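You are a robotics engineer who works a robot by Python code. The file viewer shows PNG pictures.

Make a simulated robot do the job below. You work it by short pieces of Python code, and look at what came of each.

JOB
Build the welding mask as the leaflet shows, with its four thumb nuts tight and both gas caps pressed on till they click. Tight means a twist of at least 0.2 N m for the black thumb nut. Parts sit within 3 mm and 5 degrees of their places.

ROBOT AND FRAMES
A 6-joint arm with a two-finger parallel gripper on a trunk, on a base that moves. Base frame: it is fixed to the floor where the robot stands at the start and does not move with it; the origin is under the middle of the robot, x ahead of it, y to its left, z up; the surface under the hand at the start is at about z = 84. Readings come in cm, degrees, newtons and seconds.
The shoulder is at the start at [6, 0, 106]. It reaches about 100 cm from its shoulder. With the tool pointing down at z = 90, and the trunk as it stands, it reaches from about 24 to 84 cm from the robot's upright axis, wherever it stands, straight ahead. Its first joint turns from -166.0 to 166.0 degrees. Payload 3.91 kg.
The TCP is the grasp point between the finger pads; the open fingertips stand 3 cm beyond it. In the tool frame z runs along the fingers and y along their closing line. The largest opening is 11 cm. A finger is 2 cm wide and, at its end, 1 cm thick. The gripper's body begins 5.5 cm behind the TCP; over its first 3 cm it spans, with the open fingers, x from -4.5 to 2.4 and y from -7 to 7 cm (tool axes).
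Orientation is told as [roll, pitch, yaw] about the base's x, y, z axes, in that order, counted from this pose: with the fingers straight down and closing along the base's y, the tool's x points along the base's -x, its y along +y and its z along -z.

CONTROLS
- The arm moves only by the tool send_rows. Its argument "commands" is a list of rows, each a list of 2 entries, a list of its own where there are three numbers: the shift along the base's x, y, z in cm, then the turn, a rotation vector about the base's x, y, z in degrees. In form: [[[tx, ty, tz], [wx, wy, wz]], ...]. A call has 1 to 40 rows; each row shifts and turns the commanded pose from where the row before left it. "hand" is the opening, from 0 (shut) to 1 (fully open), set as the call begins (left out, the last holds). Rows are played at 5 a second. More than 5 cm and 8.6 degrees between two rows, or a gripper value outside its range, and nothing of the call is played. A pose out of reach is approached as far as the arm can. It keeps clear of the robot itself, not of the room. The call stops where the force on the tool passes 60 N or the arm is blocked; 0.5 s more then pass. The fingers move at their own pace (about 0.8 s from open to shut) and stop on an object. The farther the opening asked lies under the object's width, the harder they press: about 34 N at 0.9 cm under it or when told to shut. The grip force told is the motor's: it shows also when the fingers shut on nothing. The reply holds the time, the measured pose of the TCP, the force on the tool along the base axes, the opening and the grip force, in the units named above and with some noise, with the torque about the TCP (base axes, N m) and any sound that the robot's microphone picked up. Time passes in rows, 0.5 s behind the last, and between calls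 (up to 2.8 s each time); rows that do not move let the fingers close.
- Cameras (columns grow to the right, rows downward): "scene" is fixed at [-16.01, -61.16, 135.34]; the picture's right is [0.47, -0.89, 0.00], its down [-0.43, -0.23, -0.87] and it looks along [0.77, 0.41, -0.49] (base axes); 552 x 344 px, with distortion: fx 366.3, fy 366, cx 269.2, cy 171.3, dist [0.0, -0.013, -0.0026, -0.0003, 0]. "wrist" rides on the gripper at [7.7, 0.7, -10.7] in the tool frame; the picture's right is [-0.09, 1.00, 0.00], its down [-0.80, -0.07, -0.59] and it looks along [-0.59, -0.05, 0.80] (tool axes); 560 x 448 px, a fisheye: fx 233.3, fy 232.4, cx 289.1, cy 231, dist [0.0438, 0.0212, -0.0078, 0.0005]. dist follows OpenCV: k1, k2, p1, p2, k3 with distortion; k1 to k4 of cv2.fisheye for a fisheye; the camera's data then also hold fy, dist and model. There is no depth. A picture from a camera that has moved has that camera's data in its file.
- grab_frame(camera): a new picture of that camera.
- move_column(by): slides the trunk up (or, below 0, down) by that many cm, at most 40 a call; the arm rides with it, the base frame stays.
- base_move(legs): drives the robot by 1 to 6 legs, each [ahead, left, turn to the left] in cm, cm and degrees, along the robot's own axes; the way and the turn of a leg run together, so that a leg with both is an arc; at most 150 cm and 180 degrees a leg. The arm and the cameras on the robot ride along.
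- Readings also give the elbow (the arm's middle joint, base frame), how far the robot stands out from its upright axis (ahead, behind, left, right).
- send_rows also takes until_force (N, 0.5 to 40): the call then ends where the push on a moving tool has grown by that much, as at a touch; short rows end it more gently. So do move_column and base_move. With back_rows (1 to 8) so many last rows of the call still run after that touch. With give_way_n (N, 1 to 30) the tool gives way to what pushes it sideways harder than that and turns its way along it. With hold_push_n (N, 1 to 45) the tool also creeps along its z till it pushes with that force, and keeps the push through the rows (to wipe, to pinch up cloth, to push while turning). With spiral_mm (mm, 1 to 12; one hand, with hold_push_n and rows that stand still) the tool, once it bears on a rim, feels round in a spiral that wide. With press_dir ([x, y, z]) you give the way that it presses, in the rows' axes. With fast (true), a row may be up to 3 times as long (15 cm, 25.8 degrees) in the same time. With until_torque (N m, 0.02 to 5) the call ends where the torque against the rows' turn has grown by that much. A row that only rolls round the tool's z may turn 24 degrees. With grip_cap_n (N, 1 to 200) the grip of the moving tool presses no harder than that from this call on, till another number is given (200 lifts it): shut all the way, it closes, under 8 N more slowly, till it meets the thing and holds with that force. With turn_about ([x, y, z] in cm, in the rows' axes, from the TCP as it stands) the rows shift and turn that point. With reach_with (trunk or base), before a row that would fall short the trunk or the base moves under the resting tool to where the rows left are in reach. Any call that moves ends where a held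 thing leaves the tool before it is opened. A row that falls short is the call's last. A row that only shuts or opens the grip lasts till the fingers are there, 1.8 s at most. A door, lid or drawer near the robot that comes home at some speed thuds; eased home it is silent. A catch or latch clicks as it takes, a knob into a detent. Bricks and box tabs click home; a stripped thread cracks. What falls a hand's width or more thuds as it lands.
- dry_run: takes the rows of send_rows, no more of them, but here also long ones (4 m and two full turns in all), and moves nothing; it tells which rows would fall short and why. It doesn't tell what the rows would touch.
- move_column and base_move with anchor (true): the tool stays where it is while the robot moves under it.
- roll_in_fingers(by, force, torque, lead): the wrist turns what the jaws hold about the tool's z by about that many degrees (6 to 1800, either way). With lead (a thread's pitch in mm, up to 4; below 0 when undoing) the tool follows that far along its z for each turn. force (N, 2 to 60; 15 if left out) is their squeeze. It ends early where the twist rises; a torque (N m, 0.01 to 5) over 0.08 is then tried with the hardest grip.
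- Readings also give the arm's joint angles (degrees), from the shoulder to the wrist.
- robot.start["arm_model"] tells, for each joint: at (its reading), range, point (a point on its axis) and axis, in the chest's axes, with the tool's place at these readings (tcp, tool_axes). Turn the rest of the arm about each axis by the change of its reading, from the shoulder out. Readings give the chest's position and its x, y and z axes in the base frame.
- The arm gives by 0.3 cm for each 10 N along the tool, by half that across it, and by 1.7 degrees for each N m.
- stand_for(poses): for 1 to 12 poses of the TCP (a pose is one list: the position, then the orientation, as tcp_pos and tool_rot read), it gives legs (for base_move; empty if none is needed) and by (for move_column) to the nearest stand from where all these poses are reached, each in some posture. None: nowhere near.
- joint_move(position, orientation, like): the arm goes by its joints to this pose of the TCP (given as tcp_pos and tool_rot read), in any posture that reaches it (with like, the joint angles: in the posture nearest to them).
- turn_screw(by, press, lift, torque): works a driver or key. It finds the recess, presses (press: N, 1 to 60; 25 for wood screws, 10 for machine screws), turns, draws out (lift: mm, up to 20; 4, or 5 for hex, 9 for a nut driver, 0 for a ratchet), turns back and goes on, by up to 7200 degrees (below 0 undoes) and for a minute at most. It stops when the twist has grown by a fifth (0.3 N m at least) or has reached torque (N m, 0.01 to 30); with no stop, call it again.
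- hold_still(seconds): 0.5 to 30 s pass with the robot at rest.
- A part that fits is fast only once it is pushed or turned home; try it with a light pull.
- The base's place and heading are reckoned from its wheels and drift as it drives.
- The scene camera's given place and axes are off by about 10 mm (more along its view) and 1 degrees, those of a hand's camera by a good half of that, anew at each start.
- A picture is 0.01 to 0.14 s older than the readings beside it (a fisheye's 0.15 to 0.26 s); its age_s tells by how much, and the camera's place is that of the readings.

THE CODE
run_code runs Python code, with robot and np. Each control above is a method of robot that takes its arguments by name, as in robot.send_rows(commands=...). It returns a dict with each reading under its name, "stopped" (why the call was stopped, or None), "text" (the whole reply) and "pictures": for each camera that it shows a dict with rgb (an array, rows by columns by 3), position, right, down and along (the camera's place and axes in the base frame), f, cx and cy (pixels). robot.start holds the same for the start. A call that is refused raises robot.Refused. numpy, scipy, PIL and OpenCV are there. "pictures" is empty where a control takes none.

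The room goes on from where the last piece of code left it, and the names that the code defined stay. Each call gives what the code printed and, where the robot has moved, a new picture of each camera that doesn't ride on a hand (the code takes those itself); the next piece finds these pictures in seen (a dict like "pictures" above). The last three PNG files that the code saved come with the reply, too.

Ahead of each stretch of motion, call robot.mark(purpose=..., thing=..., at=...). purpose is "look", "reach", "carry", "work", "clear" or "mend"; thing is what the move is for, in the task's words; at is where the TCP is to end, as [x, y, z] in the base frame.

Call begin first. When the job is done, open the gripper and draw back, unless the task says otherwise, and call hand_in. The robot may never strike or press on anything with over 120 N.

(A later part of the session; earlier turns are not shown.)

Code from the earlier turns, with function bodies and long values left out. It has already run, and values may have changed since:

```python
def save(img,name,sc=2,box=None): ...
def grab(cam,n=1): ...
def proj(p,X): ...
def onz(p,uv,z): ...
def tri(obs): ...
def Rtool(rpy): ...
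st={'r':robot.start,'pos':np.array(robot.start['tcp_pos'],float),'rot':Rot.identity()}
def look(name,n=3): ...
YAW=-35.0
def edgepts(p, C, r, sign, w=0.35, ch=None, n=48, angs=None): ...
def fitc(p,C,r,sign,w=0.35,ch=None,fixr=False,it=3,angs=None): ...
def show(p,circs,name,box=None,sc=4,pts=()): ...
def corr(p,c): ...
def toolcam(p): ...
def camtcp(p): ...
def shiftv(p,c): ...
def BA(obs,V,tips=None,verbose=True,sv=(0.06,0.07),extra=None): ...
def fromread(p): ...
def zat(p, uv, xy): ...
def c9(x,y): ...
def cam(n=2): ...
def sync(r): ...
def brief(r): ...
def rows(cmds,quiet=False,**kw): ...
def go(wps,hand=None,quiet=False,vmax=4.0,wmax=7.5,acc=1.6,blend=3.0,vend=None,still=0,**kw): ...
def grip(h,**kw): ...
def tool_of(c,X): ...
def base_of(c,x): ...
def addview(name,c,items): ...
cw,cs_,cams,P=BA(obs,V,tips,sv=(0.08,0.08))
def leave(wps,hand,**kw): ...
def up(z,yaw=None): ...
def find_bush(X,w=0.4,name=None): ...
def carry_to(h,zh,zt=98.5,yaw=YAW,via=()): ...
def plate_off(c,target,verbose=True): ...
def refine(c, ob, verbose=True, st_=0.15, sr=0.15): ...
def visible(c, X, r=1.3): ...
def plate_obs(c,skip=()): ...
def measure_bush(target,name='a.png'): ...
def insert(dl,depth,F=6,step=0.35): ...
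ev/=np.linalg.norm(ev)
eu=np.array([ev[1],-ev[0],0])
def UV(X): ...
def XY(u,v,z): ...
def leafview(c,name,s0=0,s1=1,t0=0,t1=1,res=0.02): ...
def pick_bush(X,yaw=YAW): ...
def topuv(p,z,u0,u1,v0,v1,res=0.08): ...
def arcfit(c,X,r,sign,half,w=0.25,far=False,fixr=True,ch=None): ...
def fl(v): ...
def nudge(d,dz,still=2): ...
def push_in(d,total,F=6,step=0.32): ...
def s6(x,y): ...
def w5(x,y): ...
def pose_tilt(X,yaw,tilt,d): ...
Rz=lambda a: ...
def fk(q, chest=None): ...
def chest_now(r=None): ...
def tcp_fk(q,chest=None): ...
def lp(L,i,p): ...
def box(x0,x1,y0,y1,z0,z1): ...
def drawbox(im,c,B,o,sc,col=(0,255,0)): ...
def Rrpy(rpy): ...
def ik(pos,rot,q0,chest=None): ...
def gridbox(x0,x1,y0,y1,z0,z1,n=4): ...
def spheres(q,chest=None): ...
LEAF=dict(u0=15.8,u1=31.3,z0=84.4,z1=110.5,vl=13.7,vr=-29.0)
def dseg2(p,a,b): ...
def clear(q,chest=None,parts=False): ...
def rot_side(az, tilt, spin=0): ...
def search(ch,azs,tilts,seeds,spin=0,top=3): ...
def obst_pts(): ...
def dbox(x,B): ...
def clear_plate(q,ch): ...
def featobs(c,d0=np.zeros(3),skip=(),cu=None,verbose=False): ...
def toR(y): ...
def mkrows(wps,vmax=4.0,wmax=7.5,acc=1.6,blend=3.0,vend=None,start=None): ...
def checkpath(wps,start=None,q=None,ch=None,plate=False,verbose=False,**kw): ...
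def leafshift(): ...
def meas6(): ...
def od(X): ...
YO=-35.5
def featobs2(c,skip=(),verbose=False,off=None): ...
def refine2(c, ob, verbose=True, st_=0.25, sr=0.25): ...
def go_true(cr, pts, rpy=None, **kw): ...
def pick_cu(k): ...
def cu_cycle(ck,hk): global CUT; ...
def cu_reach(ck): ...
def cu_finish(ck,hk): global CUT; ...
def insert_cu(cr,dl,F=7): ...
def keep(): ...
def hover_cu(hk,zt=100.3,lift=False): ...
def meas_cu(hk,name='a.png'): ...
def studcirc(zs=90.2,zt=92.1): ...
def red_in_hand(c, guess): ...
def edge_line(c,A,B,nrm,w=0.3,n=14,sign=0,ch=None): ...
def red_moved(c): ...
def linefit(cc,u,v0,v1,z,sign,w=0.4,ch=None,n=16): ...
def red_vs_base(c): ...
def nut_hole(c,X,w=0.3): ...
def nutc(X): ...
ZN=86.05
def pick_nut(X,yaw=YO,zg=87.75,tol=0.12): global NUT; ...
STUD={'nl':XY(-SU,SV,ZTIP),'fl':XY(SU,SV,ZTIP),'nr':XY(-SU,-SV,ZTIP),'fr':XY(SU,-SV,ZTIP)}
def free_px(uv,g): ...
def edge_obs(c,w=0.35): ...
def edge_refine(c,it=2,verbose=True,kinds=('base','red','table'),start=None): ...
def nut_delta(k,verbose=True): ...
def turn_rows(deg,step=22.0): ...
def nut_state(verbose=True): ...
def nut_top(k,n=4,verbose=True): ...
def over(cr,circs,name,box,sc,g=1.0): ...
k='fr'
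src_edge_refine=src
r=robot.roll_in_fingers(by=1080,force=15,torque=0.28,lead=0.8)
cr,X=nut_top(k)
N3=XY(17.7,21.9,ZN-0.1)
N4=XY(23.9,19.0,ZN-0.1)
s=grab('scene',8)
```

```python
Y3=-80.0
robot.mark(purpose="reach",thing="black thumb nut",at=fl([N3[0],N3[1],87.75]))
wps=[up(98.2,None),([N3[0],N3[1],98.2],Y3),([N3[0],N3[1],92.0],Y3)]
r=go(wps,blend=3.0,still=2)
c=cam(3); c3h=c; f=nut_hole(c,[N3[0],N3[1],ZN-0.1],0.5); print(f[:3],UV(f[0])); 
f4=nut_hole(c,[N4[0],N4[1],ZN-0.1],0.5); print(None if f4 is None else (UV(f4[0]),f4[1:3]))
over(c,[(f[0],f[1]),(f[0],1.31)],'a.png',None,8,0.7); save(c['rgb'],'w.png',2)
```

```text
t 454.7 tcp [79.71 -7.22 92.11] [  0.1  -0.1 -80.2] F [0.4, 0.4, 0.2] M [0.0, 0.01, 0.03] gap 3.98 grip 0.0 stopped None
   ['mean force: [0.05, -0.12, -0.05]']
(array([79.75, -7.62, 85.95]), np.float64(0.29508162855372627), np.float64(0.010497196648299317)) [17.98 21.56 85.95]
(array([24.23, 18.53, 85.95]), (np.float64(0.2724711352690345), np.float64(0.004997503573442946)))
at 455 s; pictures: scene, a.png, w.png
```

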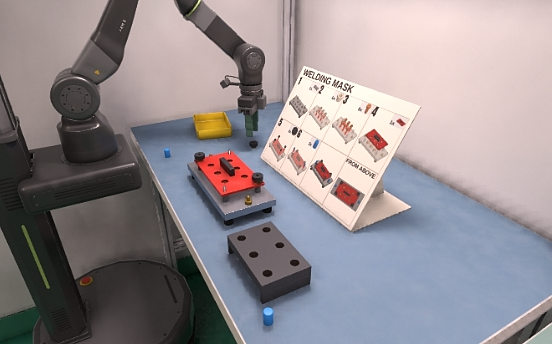

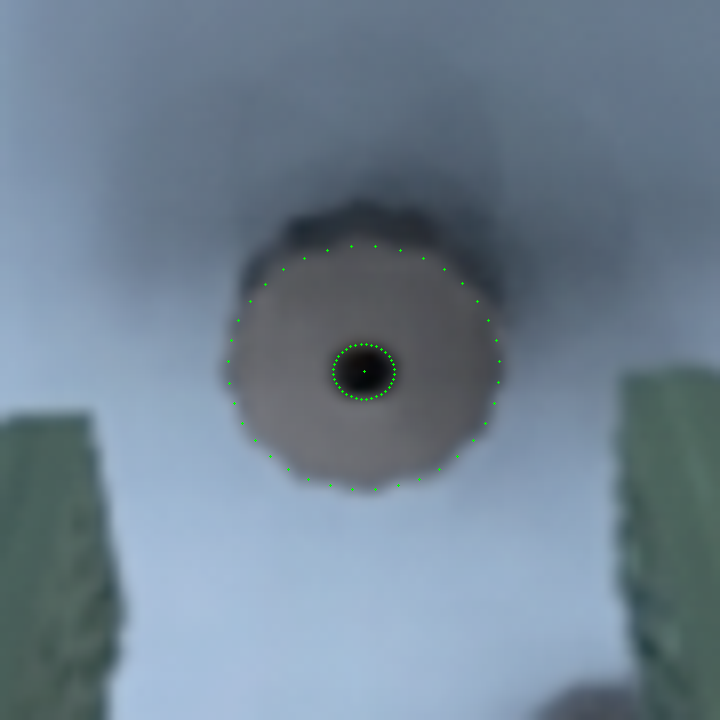

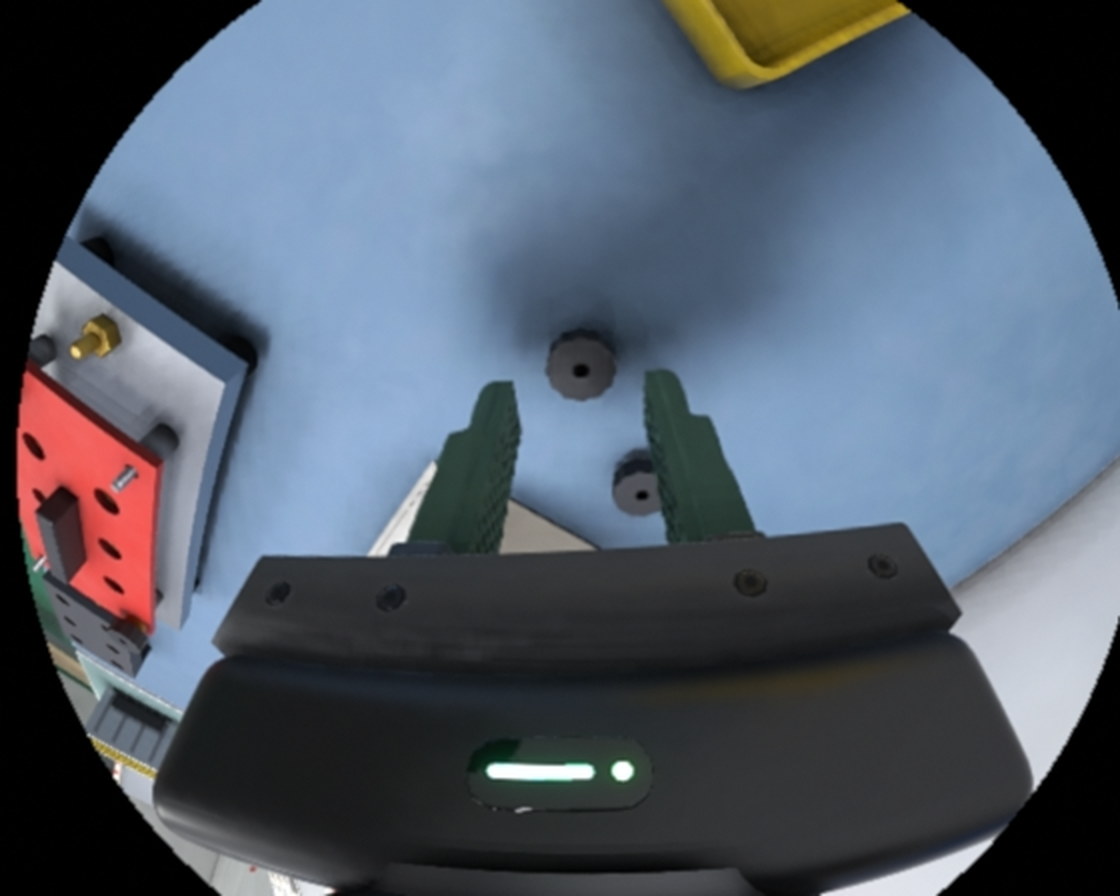

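```python
N4=f4[0]
c=pick_nut(f[0],yaw=Y3); c3g=c
f4b=nut_hole(c,N4,0.6); print(None if f4b is None else (UV(f4b[0]),f4b[1:3]))
over(c,[(base_of(c,NUT),0.3),(base_of(c,NUT),1.31)],'a.png',None,8,0.7); save(c['rgb'],'w.png',2)
# leaflet's lower left corner and edge, as seen from the hover
print(LEAF, UV(onz(c3h,np.array([[436/2,461/2]]),84.35)[0]))
```

```text
nut in tool [ 0.18 -0.07  1.64] (np.float64(0.30843733346537106), np.float64(0.004014799083127851))
t 457.4 tcp [79.8  -7.36 87.54] [  0.1   0.1 -79.7] F [0.0, 0.2, -0.1] M [0.0, -0.02, 0.02] gap 2.5 grip 27.6 stopped None
   ['mean force: [0.02, 0.1, -0.25]']
  held [0.05 0.01 1.59] (np.float64(0.3149803225271558), np.float64(0.006428712004385523)) (np.float64(1.2861715654697299), np.float64(0.015059955767535271)) [  0.12   0.06 -79.75]
(array([24.34, 18.62, 85.95]), (np.float64(0.21780688777620483), np.float64(0.03449802386075633)))
Traceback (most recent call last):
  File "code107", line 6, in <module>
    print(LEAF, UV(onz(c3h,np.array([[436/2,461/2]]),84.35)[0]))
                ~~^^^^^^^^^^^^^^^^^^^^^^^^^^^^^^^^^^^^^^^^^^^^^
  File "code19", line 6, in UV
    def UV(X): return np.array([(X-cen)@eu,(X-cen)@ev,X[2]])
                                                      ~^^^
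IndexError: invalid index to scalar variable.
at 457 s; pictures: scene, a.png, w.png
```

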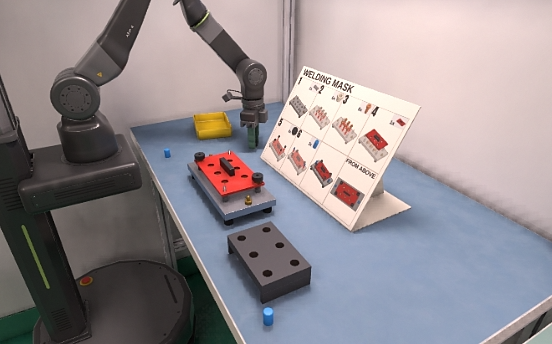

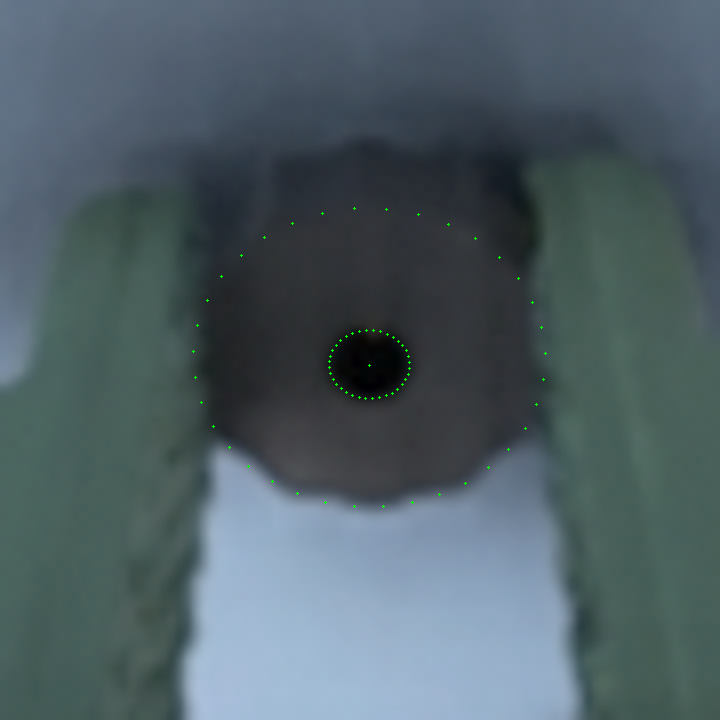

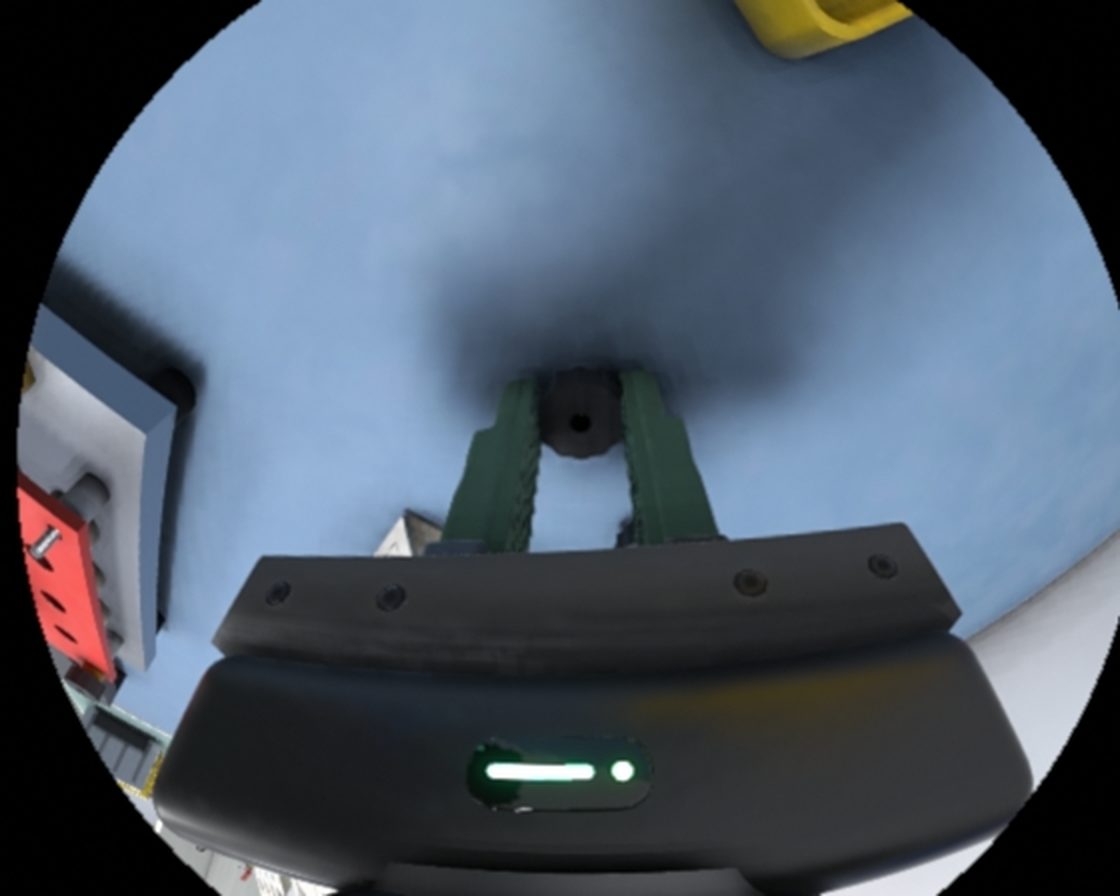

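```python
ua=proj(c3h,f[0]); ub=proj(c3g,base_of(c3g,NUT))
T=tri([(c3h,ua),(c3g,ub)]); print(T)
print(LEAF, UV(onz(c3h,np.array([436/2,461/2]),84.35)), UV(onz(c3g,np.array([406/2,511/2]),84.35)))
print(tri([(c3h,np.array([436/2,461/2])),(c3g,np.array([406/2,511/2]))]))
save(c3h['rgb'],'a.png',8,box=(180,215,340,285)); save(c3g['rgb'],'b.png',8,box=(180,215,340,285))
```

```text
(array([79.88, -8.67, 83.74]), [array([ 0.5, -0. ]), array([-0.6,  0. ])])
{'u0': 15.8, 'u1': 31.3, 'z0': 84.4, 'z1': 110.5, 'vl': 13.8, 'vr': -29.0} [16.11 12.69 84.35] [15.8  13.3  84.35]
(array([ 72.12, -15.86,  81.64]), [array([-0.9, -0.5]), array([1.1, 0.6])])
at 457 s; pictures: a.png, b.png
```

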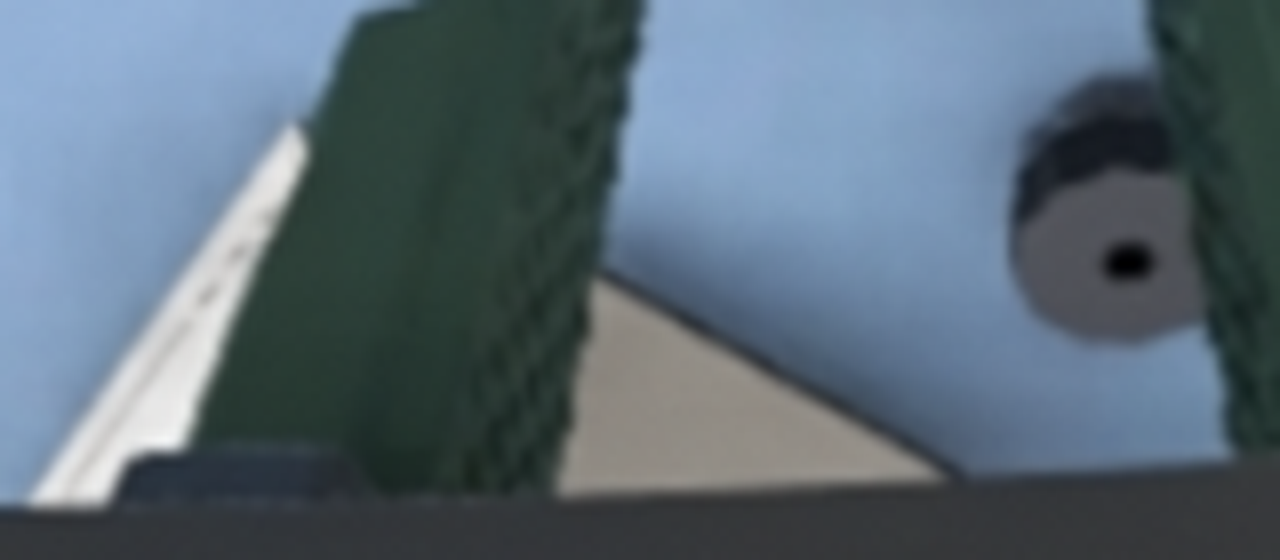

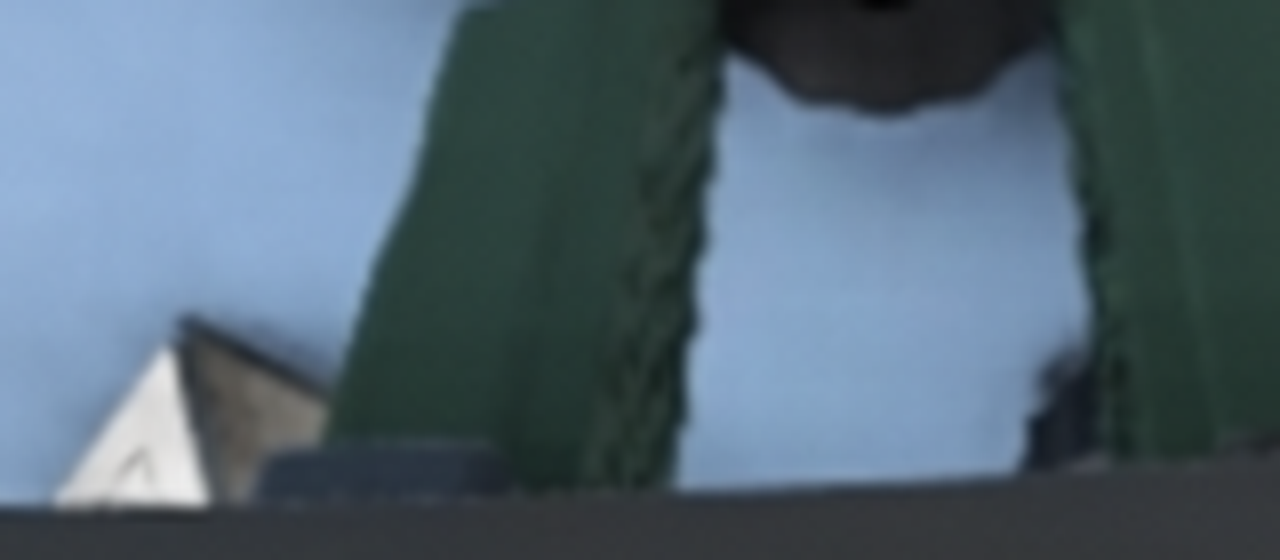

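```python
k='nr'; So=od(STUD[k]); HN=1.85
robot.mark(purpose="carry",thing="black thumb nut",at=fl([So[0],So[1],94.7]))
P1=XY(12,17,98.8)
wps=[up(96.0),(P1,-72),([So[0],So[1],98.6],YO),([So[0],So[1],96.6],YO)]
checkpath(wps,blend=4.0)
r=go(wps,blend=4.0,vend=1.0,still=3)
cr,dl=nut_delta(k); print(dl@eu,dl@ev)
over(cr,[(STUD[k],0.25),(STUD[k]-[0,0,1.15],0.38),(base_of(cr,NUT),0.3)],'a.png',(255,155,330,235),12,0.7); save(cr['rgb'],'w.png',2)
```

```text
15 rows; end q [ 52.  39.   0.  88.   0.  53. -52.] max dq 9.3 clearances: {'body-leaf': 3.4}
every row is in reach
t 461.9 tcp [ 43.64 -19.9   96.55] [  0.    0.1 -36. ] F [0.1, -0.2, 0.4] M [0.0, -0.04, -0.03] gap 2.5 grip 27.9 stopped None
   ['mean force: [0.02, 0.11, -0.14]']
  fix [ 0.01  0.06  0.32  0.01 -0.07  0.1 ] {('base', -1, 0): (22, -0.0), ('base', 0, -1): (4, -0.01), ('base', 0, 1): (6, -0.01), ('table', 1, 0): (5, -0.15)}
  nut [ 0.03 -0.01  1.59] dl [ 0.06  0.06 -1.48] rpy [  0.06   0.01 -35.38]
0.015175550469489246 0.08096058523949816
at 462 s; pictures: scene, a.png, w.png
```

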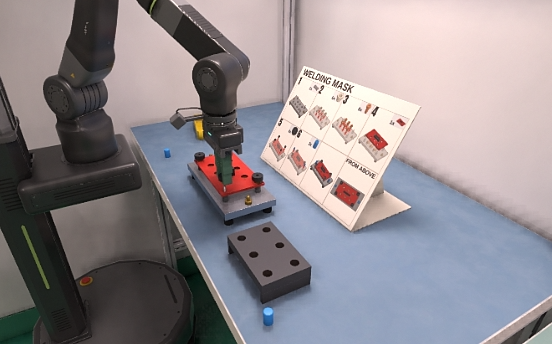

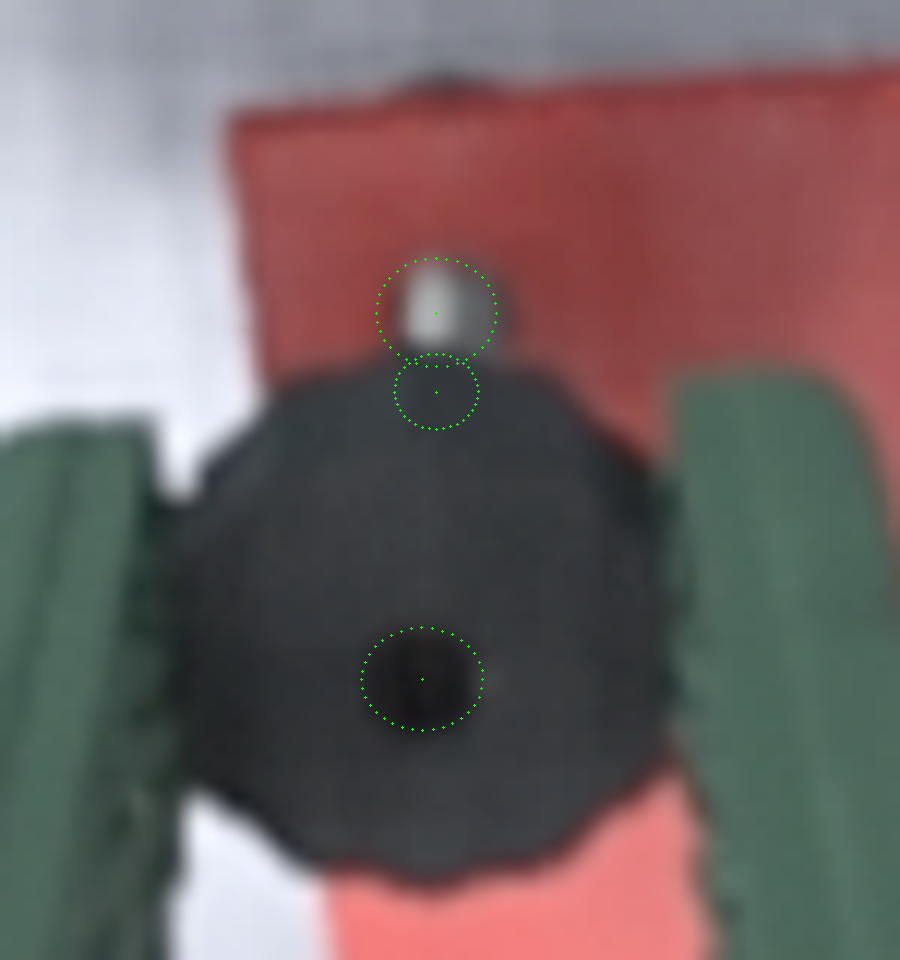

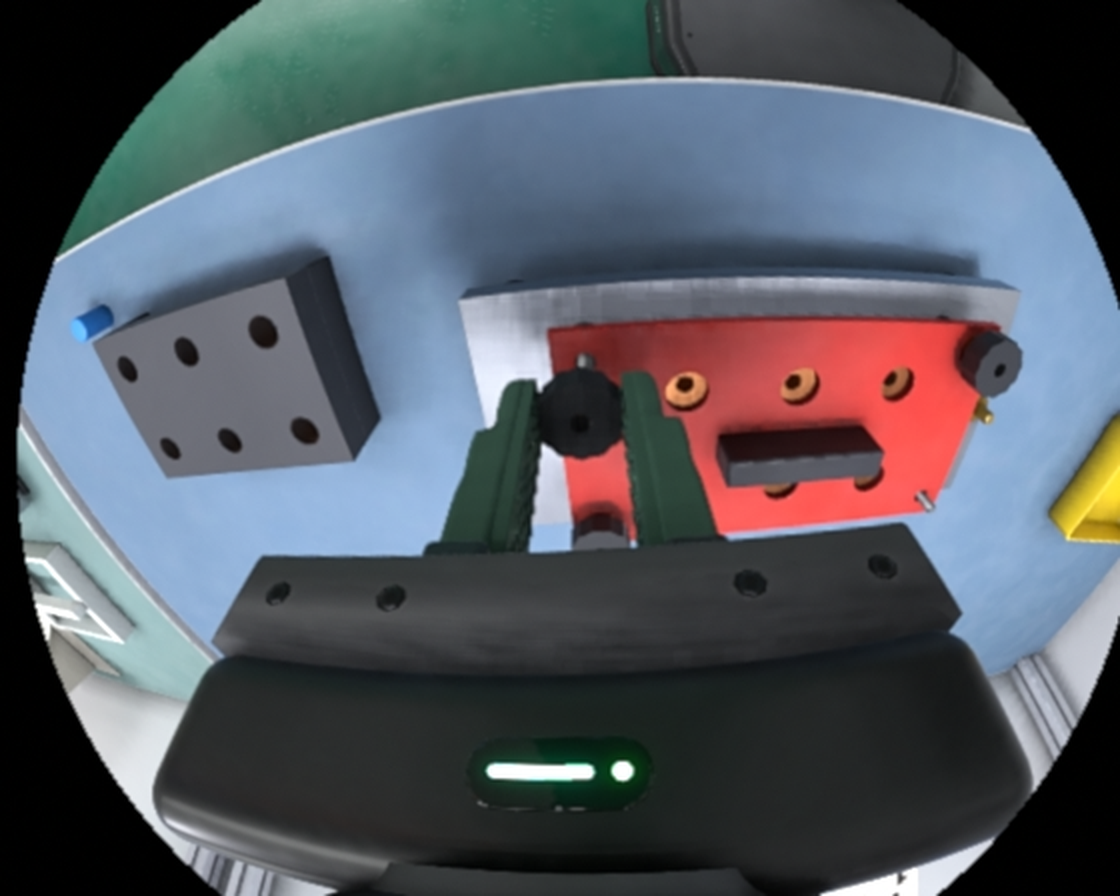

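```python
src=src_edge_refine.replace("if o[0] in kinds and","if o[0] in kinds and abs((o[1]-q['position'])@ev)<15 and"); src_edge_refine2=src; exec(src)
c=cam(5); cr=edge_refine(c,kinds=('base',))
t=tool_of(cr,nut_hole(cr,base_of(cr,NUT),0.15)[0]); dl=STUD[k]-base_of(cr,t+[0,0,HN]); print(t,UV(cr['tcp']),dl, dl@eu, dl@ev)
cr2=edge_refine(c,kinds=('red',)); print(UV(cr2['tcp']))
over(cr,[(STUD[k],0.25),(STUD[k]-[0,0,1.15],0.38)],'a.png',(275,165,311,197),24,0.8)
```

```text
fix [ 0.03 -0.05  0.02 -0.01  0.01  0.06] {('base', -1, 0): (21, 0.0), ('base', 0, -1): (4, -0.0)}
[ 0.03 -0.01  1.59] [-4.07 -8.75 96.67] [ 0.05  0.17 -1.18] -0.05857270533410585 0.16664656482762
  fix [ 0.11 -0.11  0.04 -0.05  0.03  0.43] {('red', -1, 0): (15, -0.01), ('red', 0, -1): (1, -0.0)}
[-3.96 -8.76 96.7 ]
at 462 s; pictures: a.png
```

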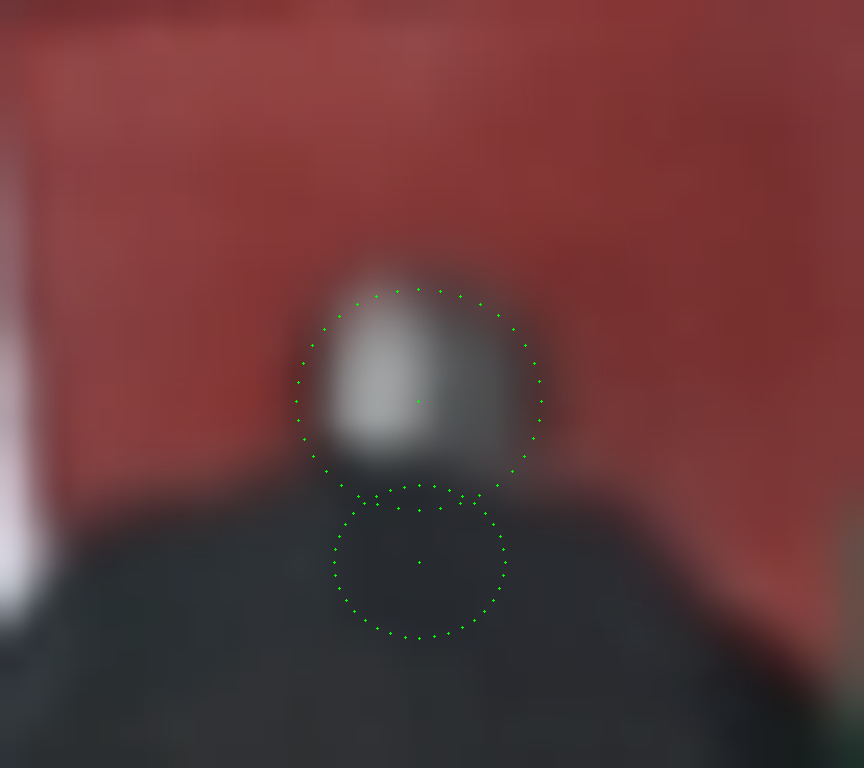

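```python
r=go_true(cr,[cr['tcp']+dl*[1,1,.35],cr['tcp']+dl+[0,0,.35]],[0,0,YAW],still=3)
c=cam(4); cr=edge_refine(c,kinds=('base',))
t=tool_of(cr,nut_hole(cr,base_of(cr,NUT),0.15)[0]); dl=STUD[k]-base_of(cr,t+[0,0,HN]); print(t,UV(cr['tcp']),dl, dl@eu, dl@ev)
assert np.hypot(*dl[:2])<0.25
z0=st['pos'][2]
r=rows([[fl([dl[0],dl[1],-0.05]),[0,0,0]]]+[[[0,0,-0.2],[0,0,0]]]*7,until_force=3.5); print(z0-st['pos'][2])
c=cam(4); cr=edge_refine(c,kinds=('base',)); t=tool_of(cr,nut_hole(cr,base_of(cr,NUT),0.15)[0]); print(t,UV(base_of(cr,t+[0,0,HN])))
```

```text
t 462.7 tcp [ 43.63 -19.79  95.71] [ -0.2  -0.4 -35.4] F [0.0, 0.0, -0.5] M [0.0, 0.0, -0.03] gap 2.5 grip 27.6 stopped None
   ['mean force: [0.15, -0.31, -0.52]']
  fix [ 0.07  0.04 -0.01 -0.    0.    0.02] {('base', -1, 0): (21, 0.0), ('base', 0, -1): (4, 0.0)}
[ 0.03 -0.02  1.59] [-4.16 -8.57 95.8 ] [ 0.    0.01 -0.31] -0.0035640852027330086 0.006469003675163632
t 464.9 tcp [ 43.51 -19.65  94.54] [ -0.3  -0.3 -35.5] F [-1.4, -0.8, -1.9] M [-0.01, 0.04, 0.0] gap 2.5 grip 28.0 stopped stopped in row 8: the force on the tool changed by as much as was asked; the commanded pose now lies on the row's line, as far along as the tool got
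   ["stopped in row 8: the force on the tool changed by as much as was asked; the commanded pose now lies on the row's line, as far along as the tool got"]
1.1722525989326584
  fix [ 0.19 -0.14  0.06 -0.02  0.    0.06] {('base', -1, 0): (21, -0.0), ('base', 0, -1): (4, 0.0)}
[0.   0.01 1.59] [-4.12 -8.61 91.26]
at 465 s; pictures: scene
```

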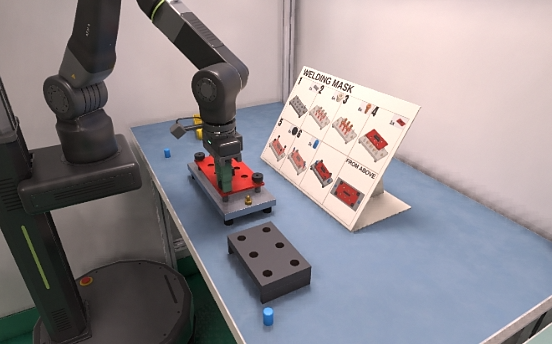

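```python
lim=st['r']["joints allow a turn about the tool's z of"]; print(lim)
robot.mark(purpose="work",thing="black thumb nut",at=fl([st['pos'][0],st['pos'][1],94.3]))
r=rows(turn_rows(lim[0]-6),hold_push_n=4,until_torque=0.2)
assert r['stopped'] is None and 2.3<r['finger_gap']<2.8
r=robot.roll_in_fingers(by=1800,force=15,torque=0.28,lead=0.8); sync(r); brief(r)
cr,X=nut_top(k); save(cr['rgb'],'w.png',2)
```

```text
[220.0, -120.0]
t 467.4 tcp [ 43.69 -19.7   94.66] [  0.3   0.5 110.5] F [-1.4, -1.5, 5.1] M [0.16, 0.03, 0.04] gap 2.5 grip 27.4 stopped None
t 535.0 tcp [ 43.63 -19.8   94.19] [  0.5   0.5 119.6] F [-0.3, -0.8, 1.0] M [0.0, 0.03, 0.01] gap 3.95 grip 0.1 stopped None
   ['mean force: [0.02, -0.31, 0.06]', 'fingers rolled: 1070.0', 'strokes: 7']
  tcp [-4.17 -8.62 94.31] yaw [  0.6   0.4 120.1] nut top [-4.18 -8.63 92.72] r 0.301 in tool [-0.02 -0.    1.59]
at 535 s; pictures: scene, w.png
```

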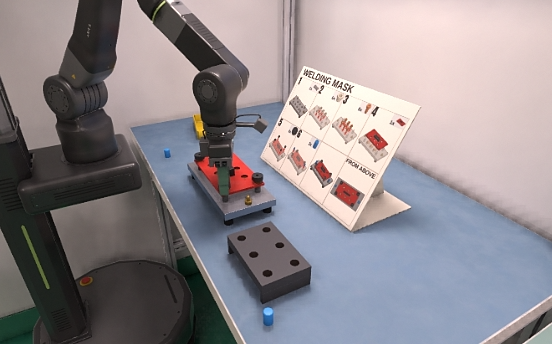

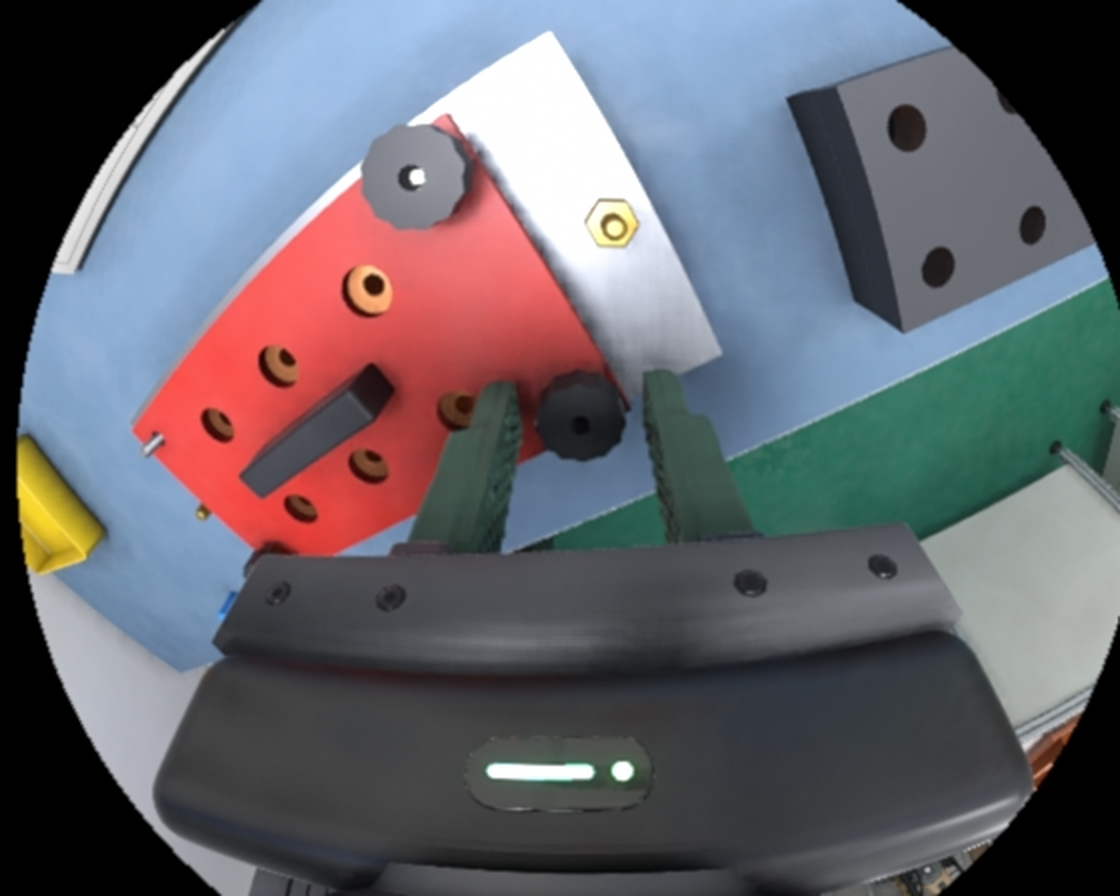

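```python
cNR=cam(8); cNR=edge_refine(cNR,kinds=('base',))
for z,r0,sg in((90.35,0.2,-1),(90.35,0.33,1),(88.9,0.8,1)):
    f=fitc(cNR,XY(0,-12.22,z),r0,sg,0.15); print(z,None if f is None else (UV(f[0]),f[1:3]))
print('cam',UV(cNR['position']))
over(cNR,[(XY(0,-12.22,90.35),0.3),(XY(0,-12.22,88.9),0.85)],'a.png',(286,92,326,132),22,1.6)
r=robot.roll_in_fingers(by=1080,force=15,torque=0.28,lead=0.8); sync(r); brief(r)
cr,X=nut_top(k); save(cr['rgb'],'w.png',2)
```

```text
fix [ 0.02  0.01 -0.04 -0.    0.    0.02] {('base', -1, 0): (1, 0.0), ('base', 0, -1): (12, 0.0), ('base', 1, 0): (2, 0.02)}
90.35 (array([  0.  , -12.2 ,  90.35]), (np.float64(0.23300011784696606), np.float64(0.0024453599571579443)))
90.35 (array([  0.04, -12.2 ,  90.35]), (np.float64(0.4000997775298547), np.float64(0.01473570408475175)))
88.9 (array([ -0.04, -12.2 ,  88.9 ]), (np.float64(0.8482037575818825), np.float64(0.022287908338208928)))
cam [  2.16 -12.24 104.53]
t 565.9 tcp [ 43.64 -19.66  94.28] [ -0.4  -0.9 -64.9] F [0.3, -0.1, 0.4] M [0.01, 0.04, 0.02] gap 3.94 grip 0.1 stopped the twist at the wrist rose to the torque asked for
   ['mean force: [-0.63, -0.22, -0.51]', 'fingers rolled: 183.0', 'strokes: 4', 'stopped: the twist at the wrist rose to the torque asked for']
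  tcp [-4.15 -8.53 94.44] yaw [ -0.4  -0.9 -64.4] nut top [-4.14 -8.57 92.68] r 0.305 in tool [-0.   -0.02  1.75]
at 566 s; pictures: scene, a.png, w.png
```

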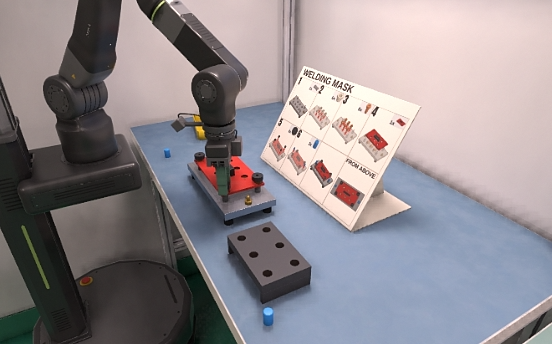

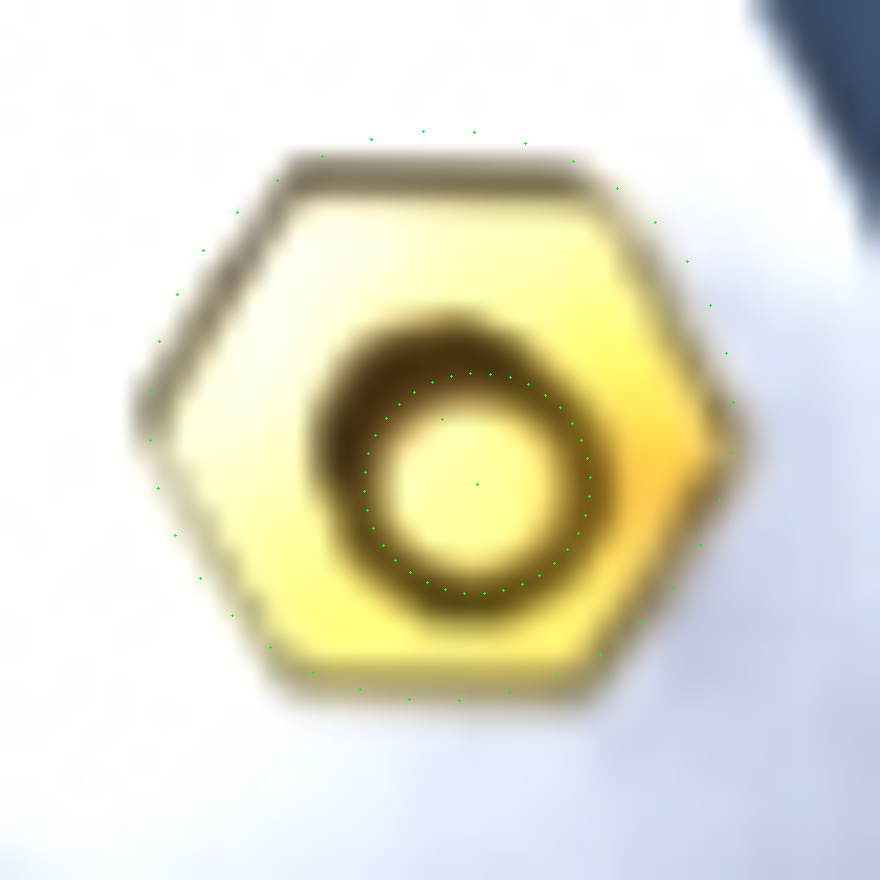

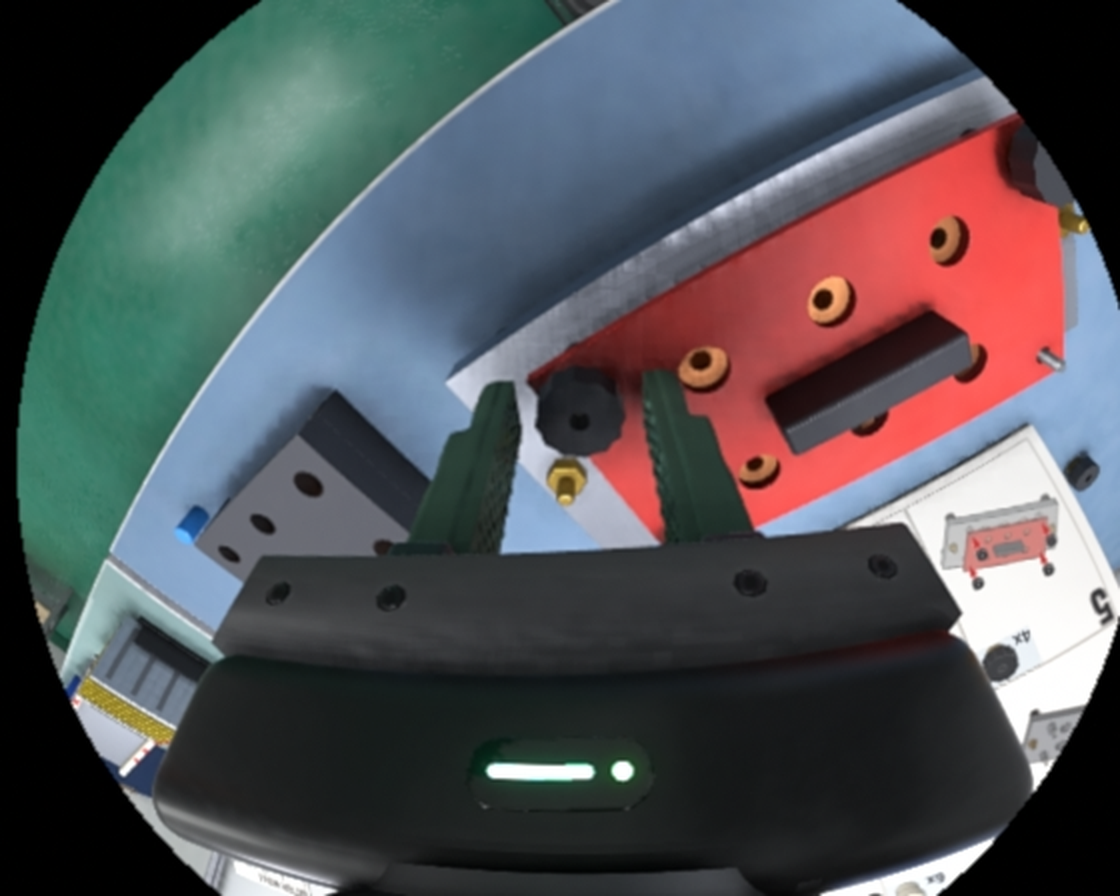

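```python
cNR2=edge_refine(cam(8),kinds=('base',))
save(cNR2['rgb'],'a.png',22,box=(264,222,304,262))
print(UV(N4))
LEAF['vl']=13.4
q0=np.array(st['r']['joint angles']); ch=chest_now()
N4=XY(24.1,18.75,ZN-0.1)
for y in (-150,-140,-125.5,-110,-100):
    for z in (87.7,90,92,95,98,102):
        q,e=ik(np.array([N4[0],N4[1],z]),toR(y),np.array([8,53,0,79,0,48,-y-43.]),ch)
        print(y,z,clear(q,ch,parts=True))
```

```text
fix [ 0.1  -0.07  0.03 -0.01  0.    0.04] {('base', -1, 0): (15, 0.0)}
[24.23 18.53 85.95]
-150 87.7 {'wrist-leaf': 1.7, 'body-leaf': 1.0}
-150 90 {'wrist-leaf': 1.9, 'body-leaf': 0.1}
-150 92 {'wrist-leaf': 2.1, 'body-leaf': 0.3}
-150 95 {'wrist-leaf': 2.9, 'body-leaf': 0.1}
-150 98 {'wrist-leaf': 3.8, 'body-leaf': 0.4}
-150 102 {'body-leaf': 1.1}
-140 87.7 {'wrist-leaf': 1.7, 'body-leaf': 0.7}
-140 90 {'wrist-leaf': 1.9, 'body-leaf': 0.7}
-140 92 {'wrist-leaf': 2.1, 'body-leaf': 0.1}
-140 95 {'wrist-leaf': 2.9, 'body-leaf': 0.3}
-140 98 {'wrist-leaf': 3.8, 'body-leaf': 0.1}
-140 102 {'body-leaf': 0.7}
-125.5 87.7 {'wrist-leaf': 1.7, 'body-leaf': 0.9}
-125.5 90 {'wrist-leaf': 1.9, 'body-leaf': 0.8}
-125.5 92 {'wrist-leaf': 2.1, 'body-leaf': 0.9}
-125.5 95 {'wrist-leaf': 2.9, 'body-leaf': 0.8}
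-125.5 98 {'wrist-leaf': 3.8, 'body-leaf': 0.8}
-125.5 102 {'body-leaf': 0.9}
-110 87.7 {'wrist-leaf': 1.7, 'body-leaf': 0.6}
-110 90 {'wrist-leaf': 1.9, 'body-leaf': 0.5}
-110 92 {'wrist-leaf': 2.1, 'body-leaf': 0.8}
-110 95 {'wrist-leaf': 2.9, 'body-leaf': 1.3}
-110 98 {'wrist-leaf': 3.8, 'body-leaf': 1.5}
-110 102 {'body-leaf': 2.0}
-100 87.7 {'wrist-leaf': 1.7, 'body-leaf': 0.2}
-100 90 {'wrist-leaf': 1.9, 'body-leaf': 0.3}
-100 92 {'wrist-leaf': 2.1, 'body-leaf': 0.7}
-100 95 {'wrist-leaf': 2.9, 'body-leaf': 0.9}
-100 98 {'wrist-leaf': 3.8, 'body-leaf': 1.8}
-100 102 {'body-leaf': 2.7}
at 566 s; pictures: a.png
```

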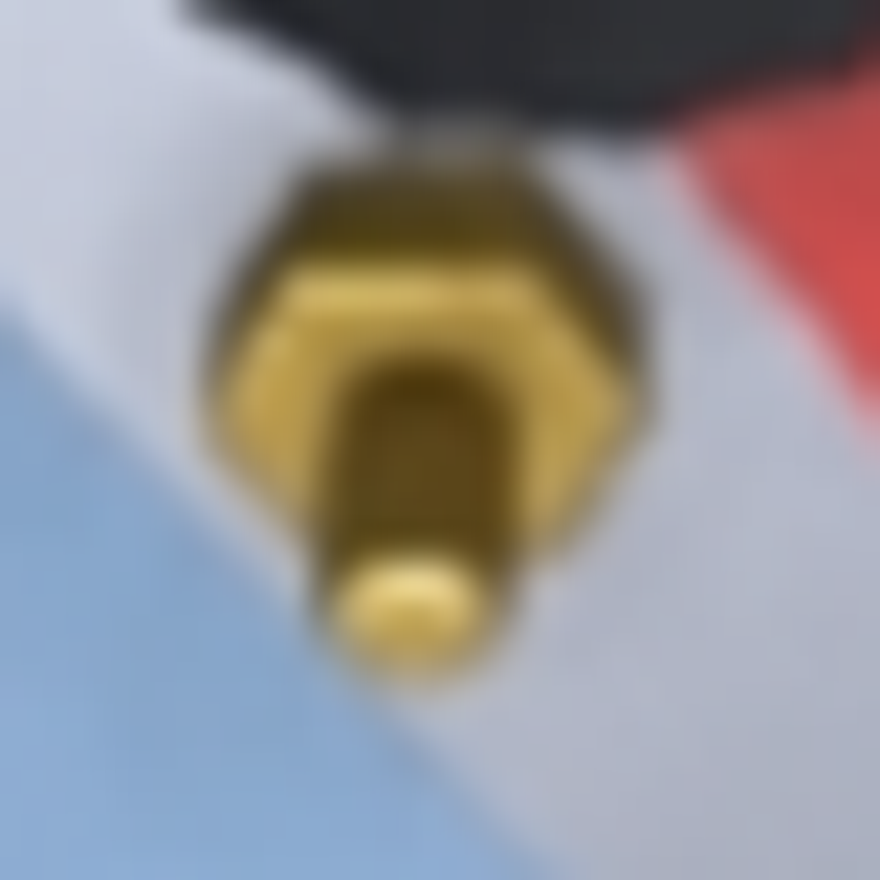

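```python
print(UV(onz(c3h,np.array([255,249.]),84.5)),UV(onz(c3h,np.array([300,274.4]),84.5)), UV(onz(c3g,np.array([203.5,254.5]),84.5)),UV(onz(c3g,np.array([221,264.5]),84.5)))
T=tri([(cNR,proj(cNR,XY(0,-12.2,90.35))),(cNR2,np.array([264+412/22-.5,222+622/22-.5]))]); print('nipple tip',UV(T[0]),T[1])
Y4=-125.5
wps=[up(98.5,None),(XY(11,19,98.5),-110),(XY(22.5,22.5,95.0),Y4),(XY(24.1,21.2,90.0),Y4)]
checkpath(wps,blend=4.0,vend=1.0)
```

```text
[20.27 13.24 84.5 ] [26.31 13.35 84.5 ] [15.75 13.59 84.5 ] [17.42 13.59 84.5 ]
nipple tip [ -0.01 -12.18  90.19] [array([-0.5, -0. ]), array([-0.3,  0. ])]
16 rows; end q [ 6. 50.  0. 79. -0. 50. 84.] max dq 11.0 clearances: {'body-leaf': 3.3}
every row is in reach
at 566 s; pictures: scene
```

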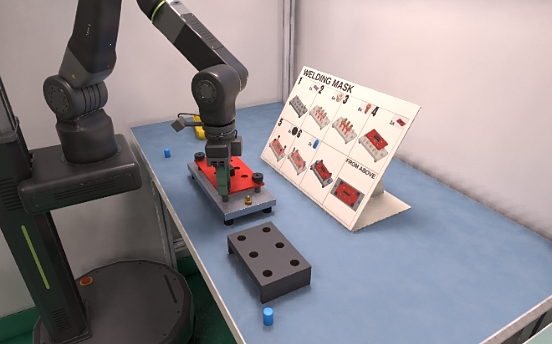

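```python
robot.mark(purpose="reach",thing="black thumb nut",at=fl([N4[0],N4[1],87.75]))
r=go(wps,blend=4.0,vend=1.0,still=3)
c=cam(4); c4h=c; f=nut_hole(c,[N4[0],N4[1],ZN-0.1],0.5); print(UV(f[0]),f[1:3],tool_of(c,f[0]),UV(c['tcp']))
over(c,[(f[0],f[1]),(f[0],1.31)],'a.png',None,8,0.7); save(c['rgb'],'w.png',2)
print(leafshift())
```

```text
t 569.8 tcp [ 84.83 -11.28  90.08] [   0.    -0.1 -125. ] F [-0.2, 0.6, -0.7] M [-0.02, -0.02, 0.02] gap 3.94 grip 0.1 stopped None
   ['mean force: [-0.06, -0.02, 0.11]']
[24.19 18.88 85.95] (np.float64(0.2866950844858819), np.float64(0.007087769131968652)) [-2.6  -0.05  4.13] [24.24 21.49 90.08]
[[-0.11, 0.5], [0.0, -0.01], [-0.01, -0.01]]
at 570 s; pictures: scene, a.png, w.png
```

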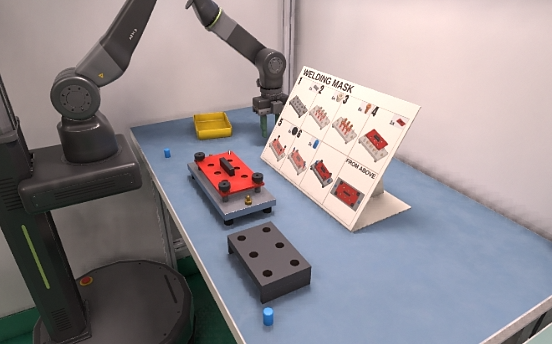

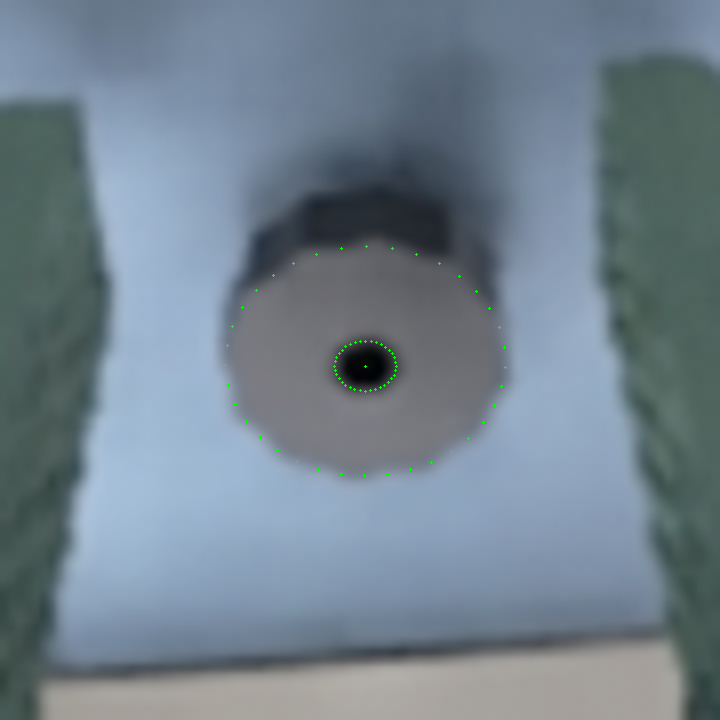

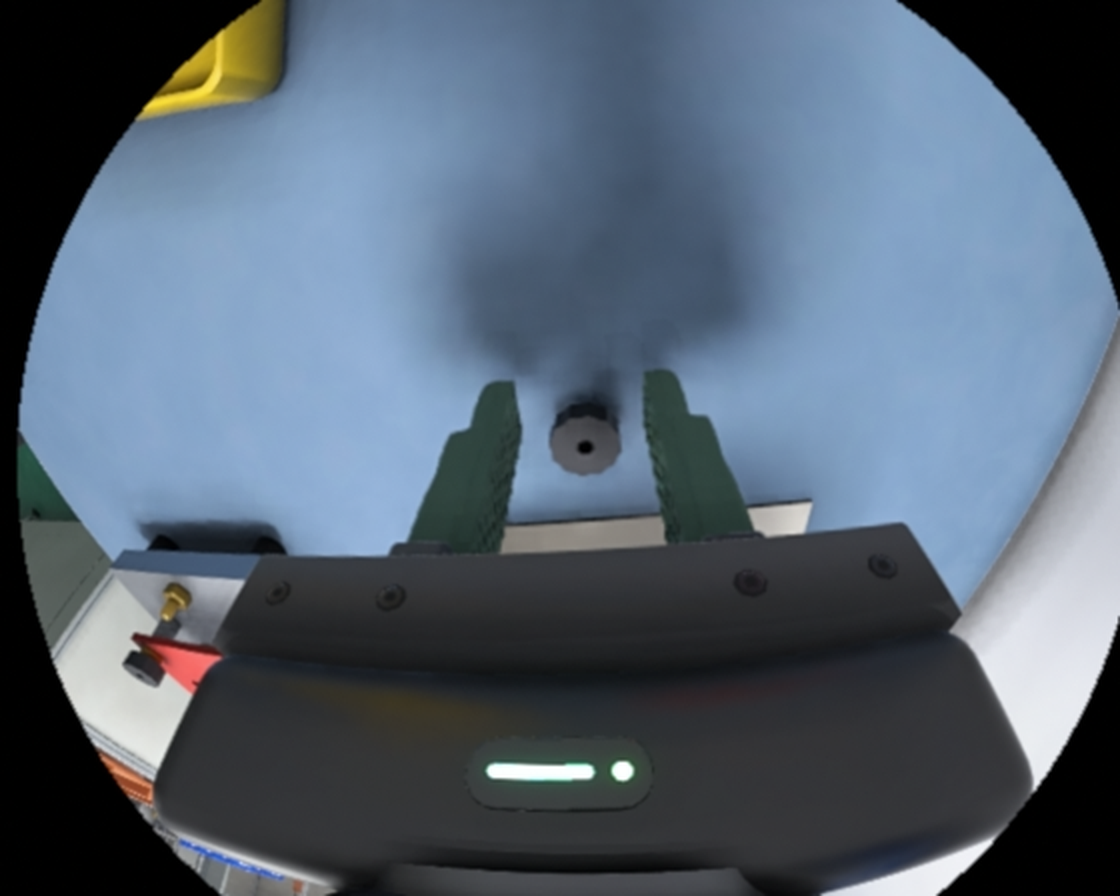

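```python
c=cam(12); c4h=c
save((255*(c['rgb']/255.)**0.7).astype(np.uint8),'a.png',16,box=(50,285,110,350))
for p in ((255,262.3),(328,257.0),(380,252.3)):
    col=c['rgb'][p[1].__int__()-6:p[1].__int__()+6,p[0]].astype(float).sum(1); j=np.argmin(col)+int(p[1])-6
    print(p,j,UV(onz(c,np.array([p[0],j-0.5]),84.4)))
print(UV(f[0]))
```

```text
(255, 262.3) 262 [20.23 13.65 84.4 ]
(328, 257.0) 257 [27.16 13.75 84.4 ]
(380, 252.3) 252 [32.21 13.89 84.4 ]
[24.19 18.88 85.95]
at 570 s; pictures: a.png
```

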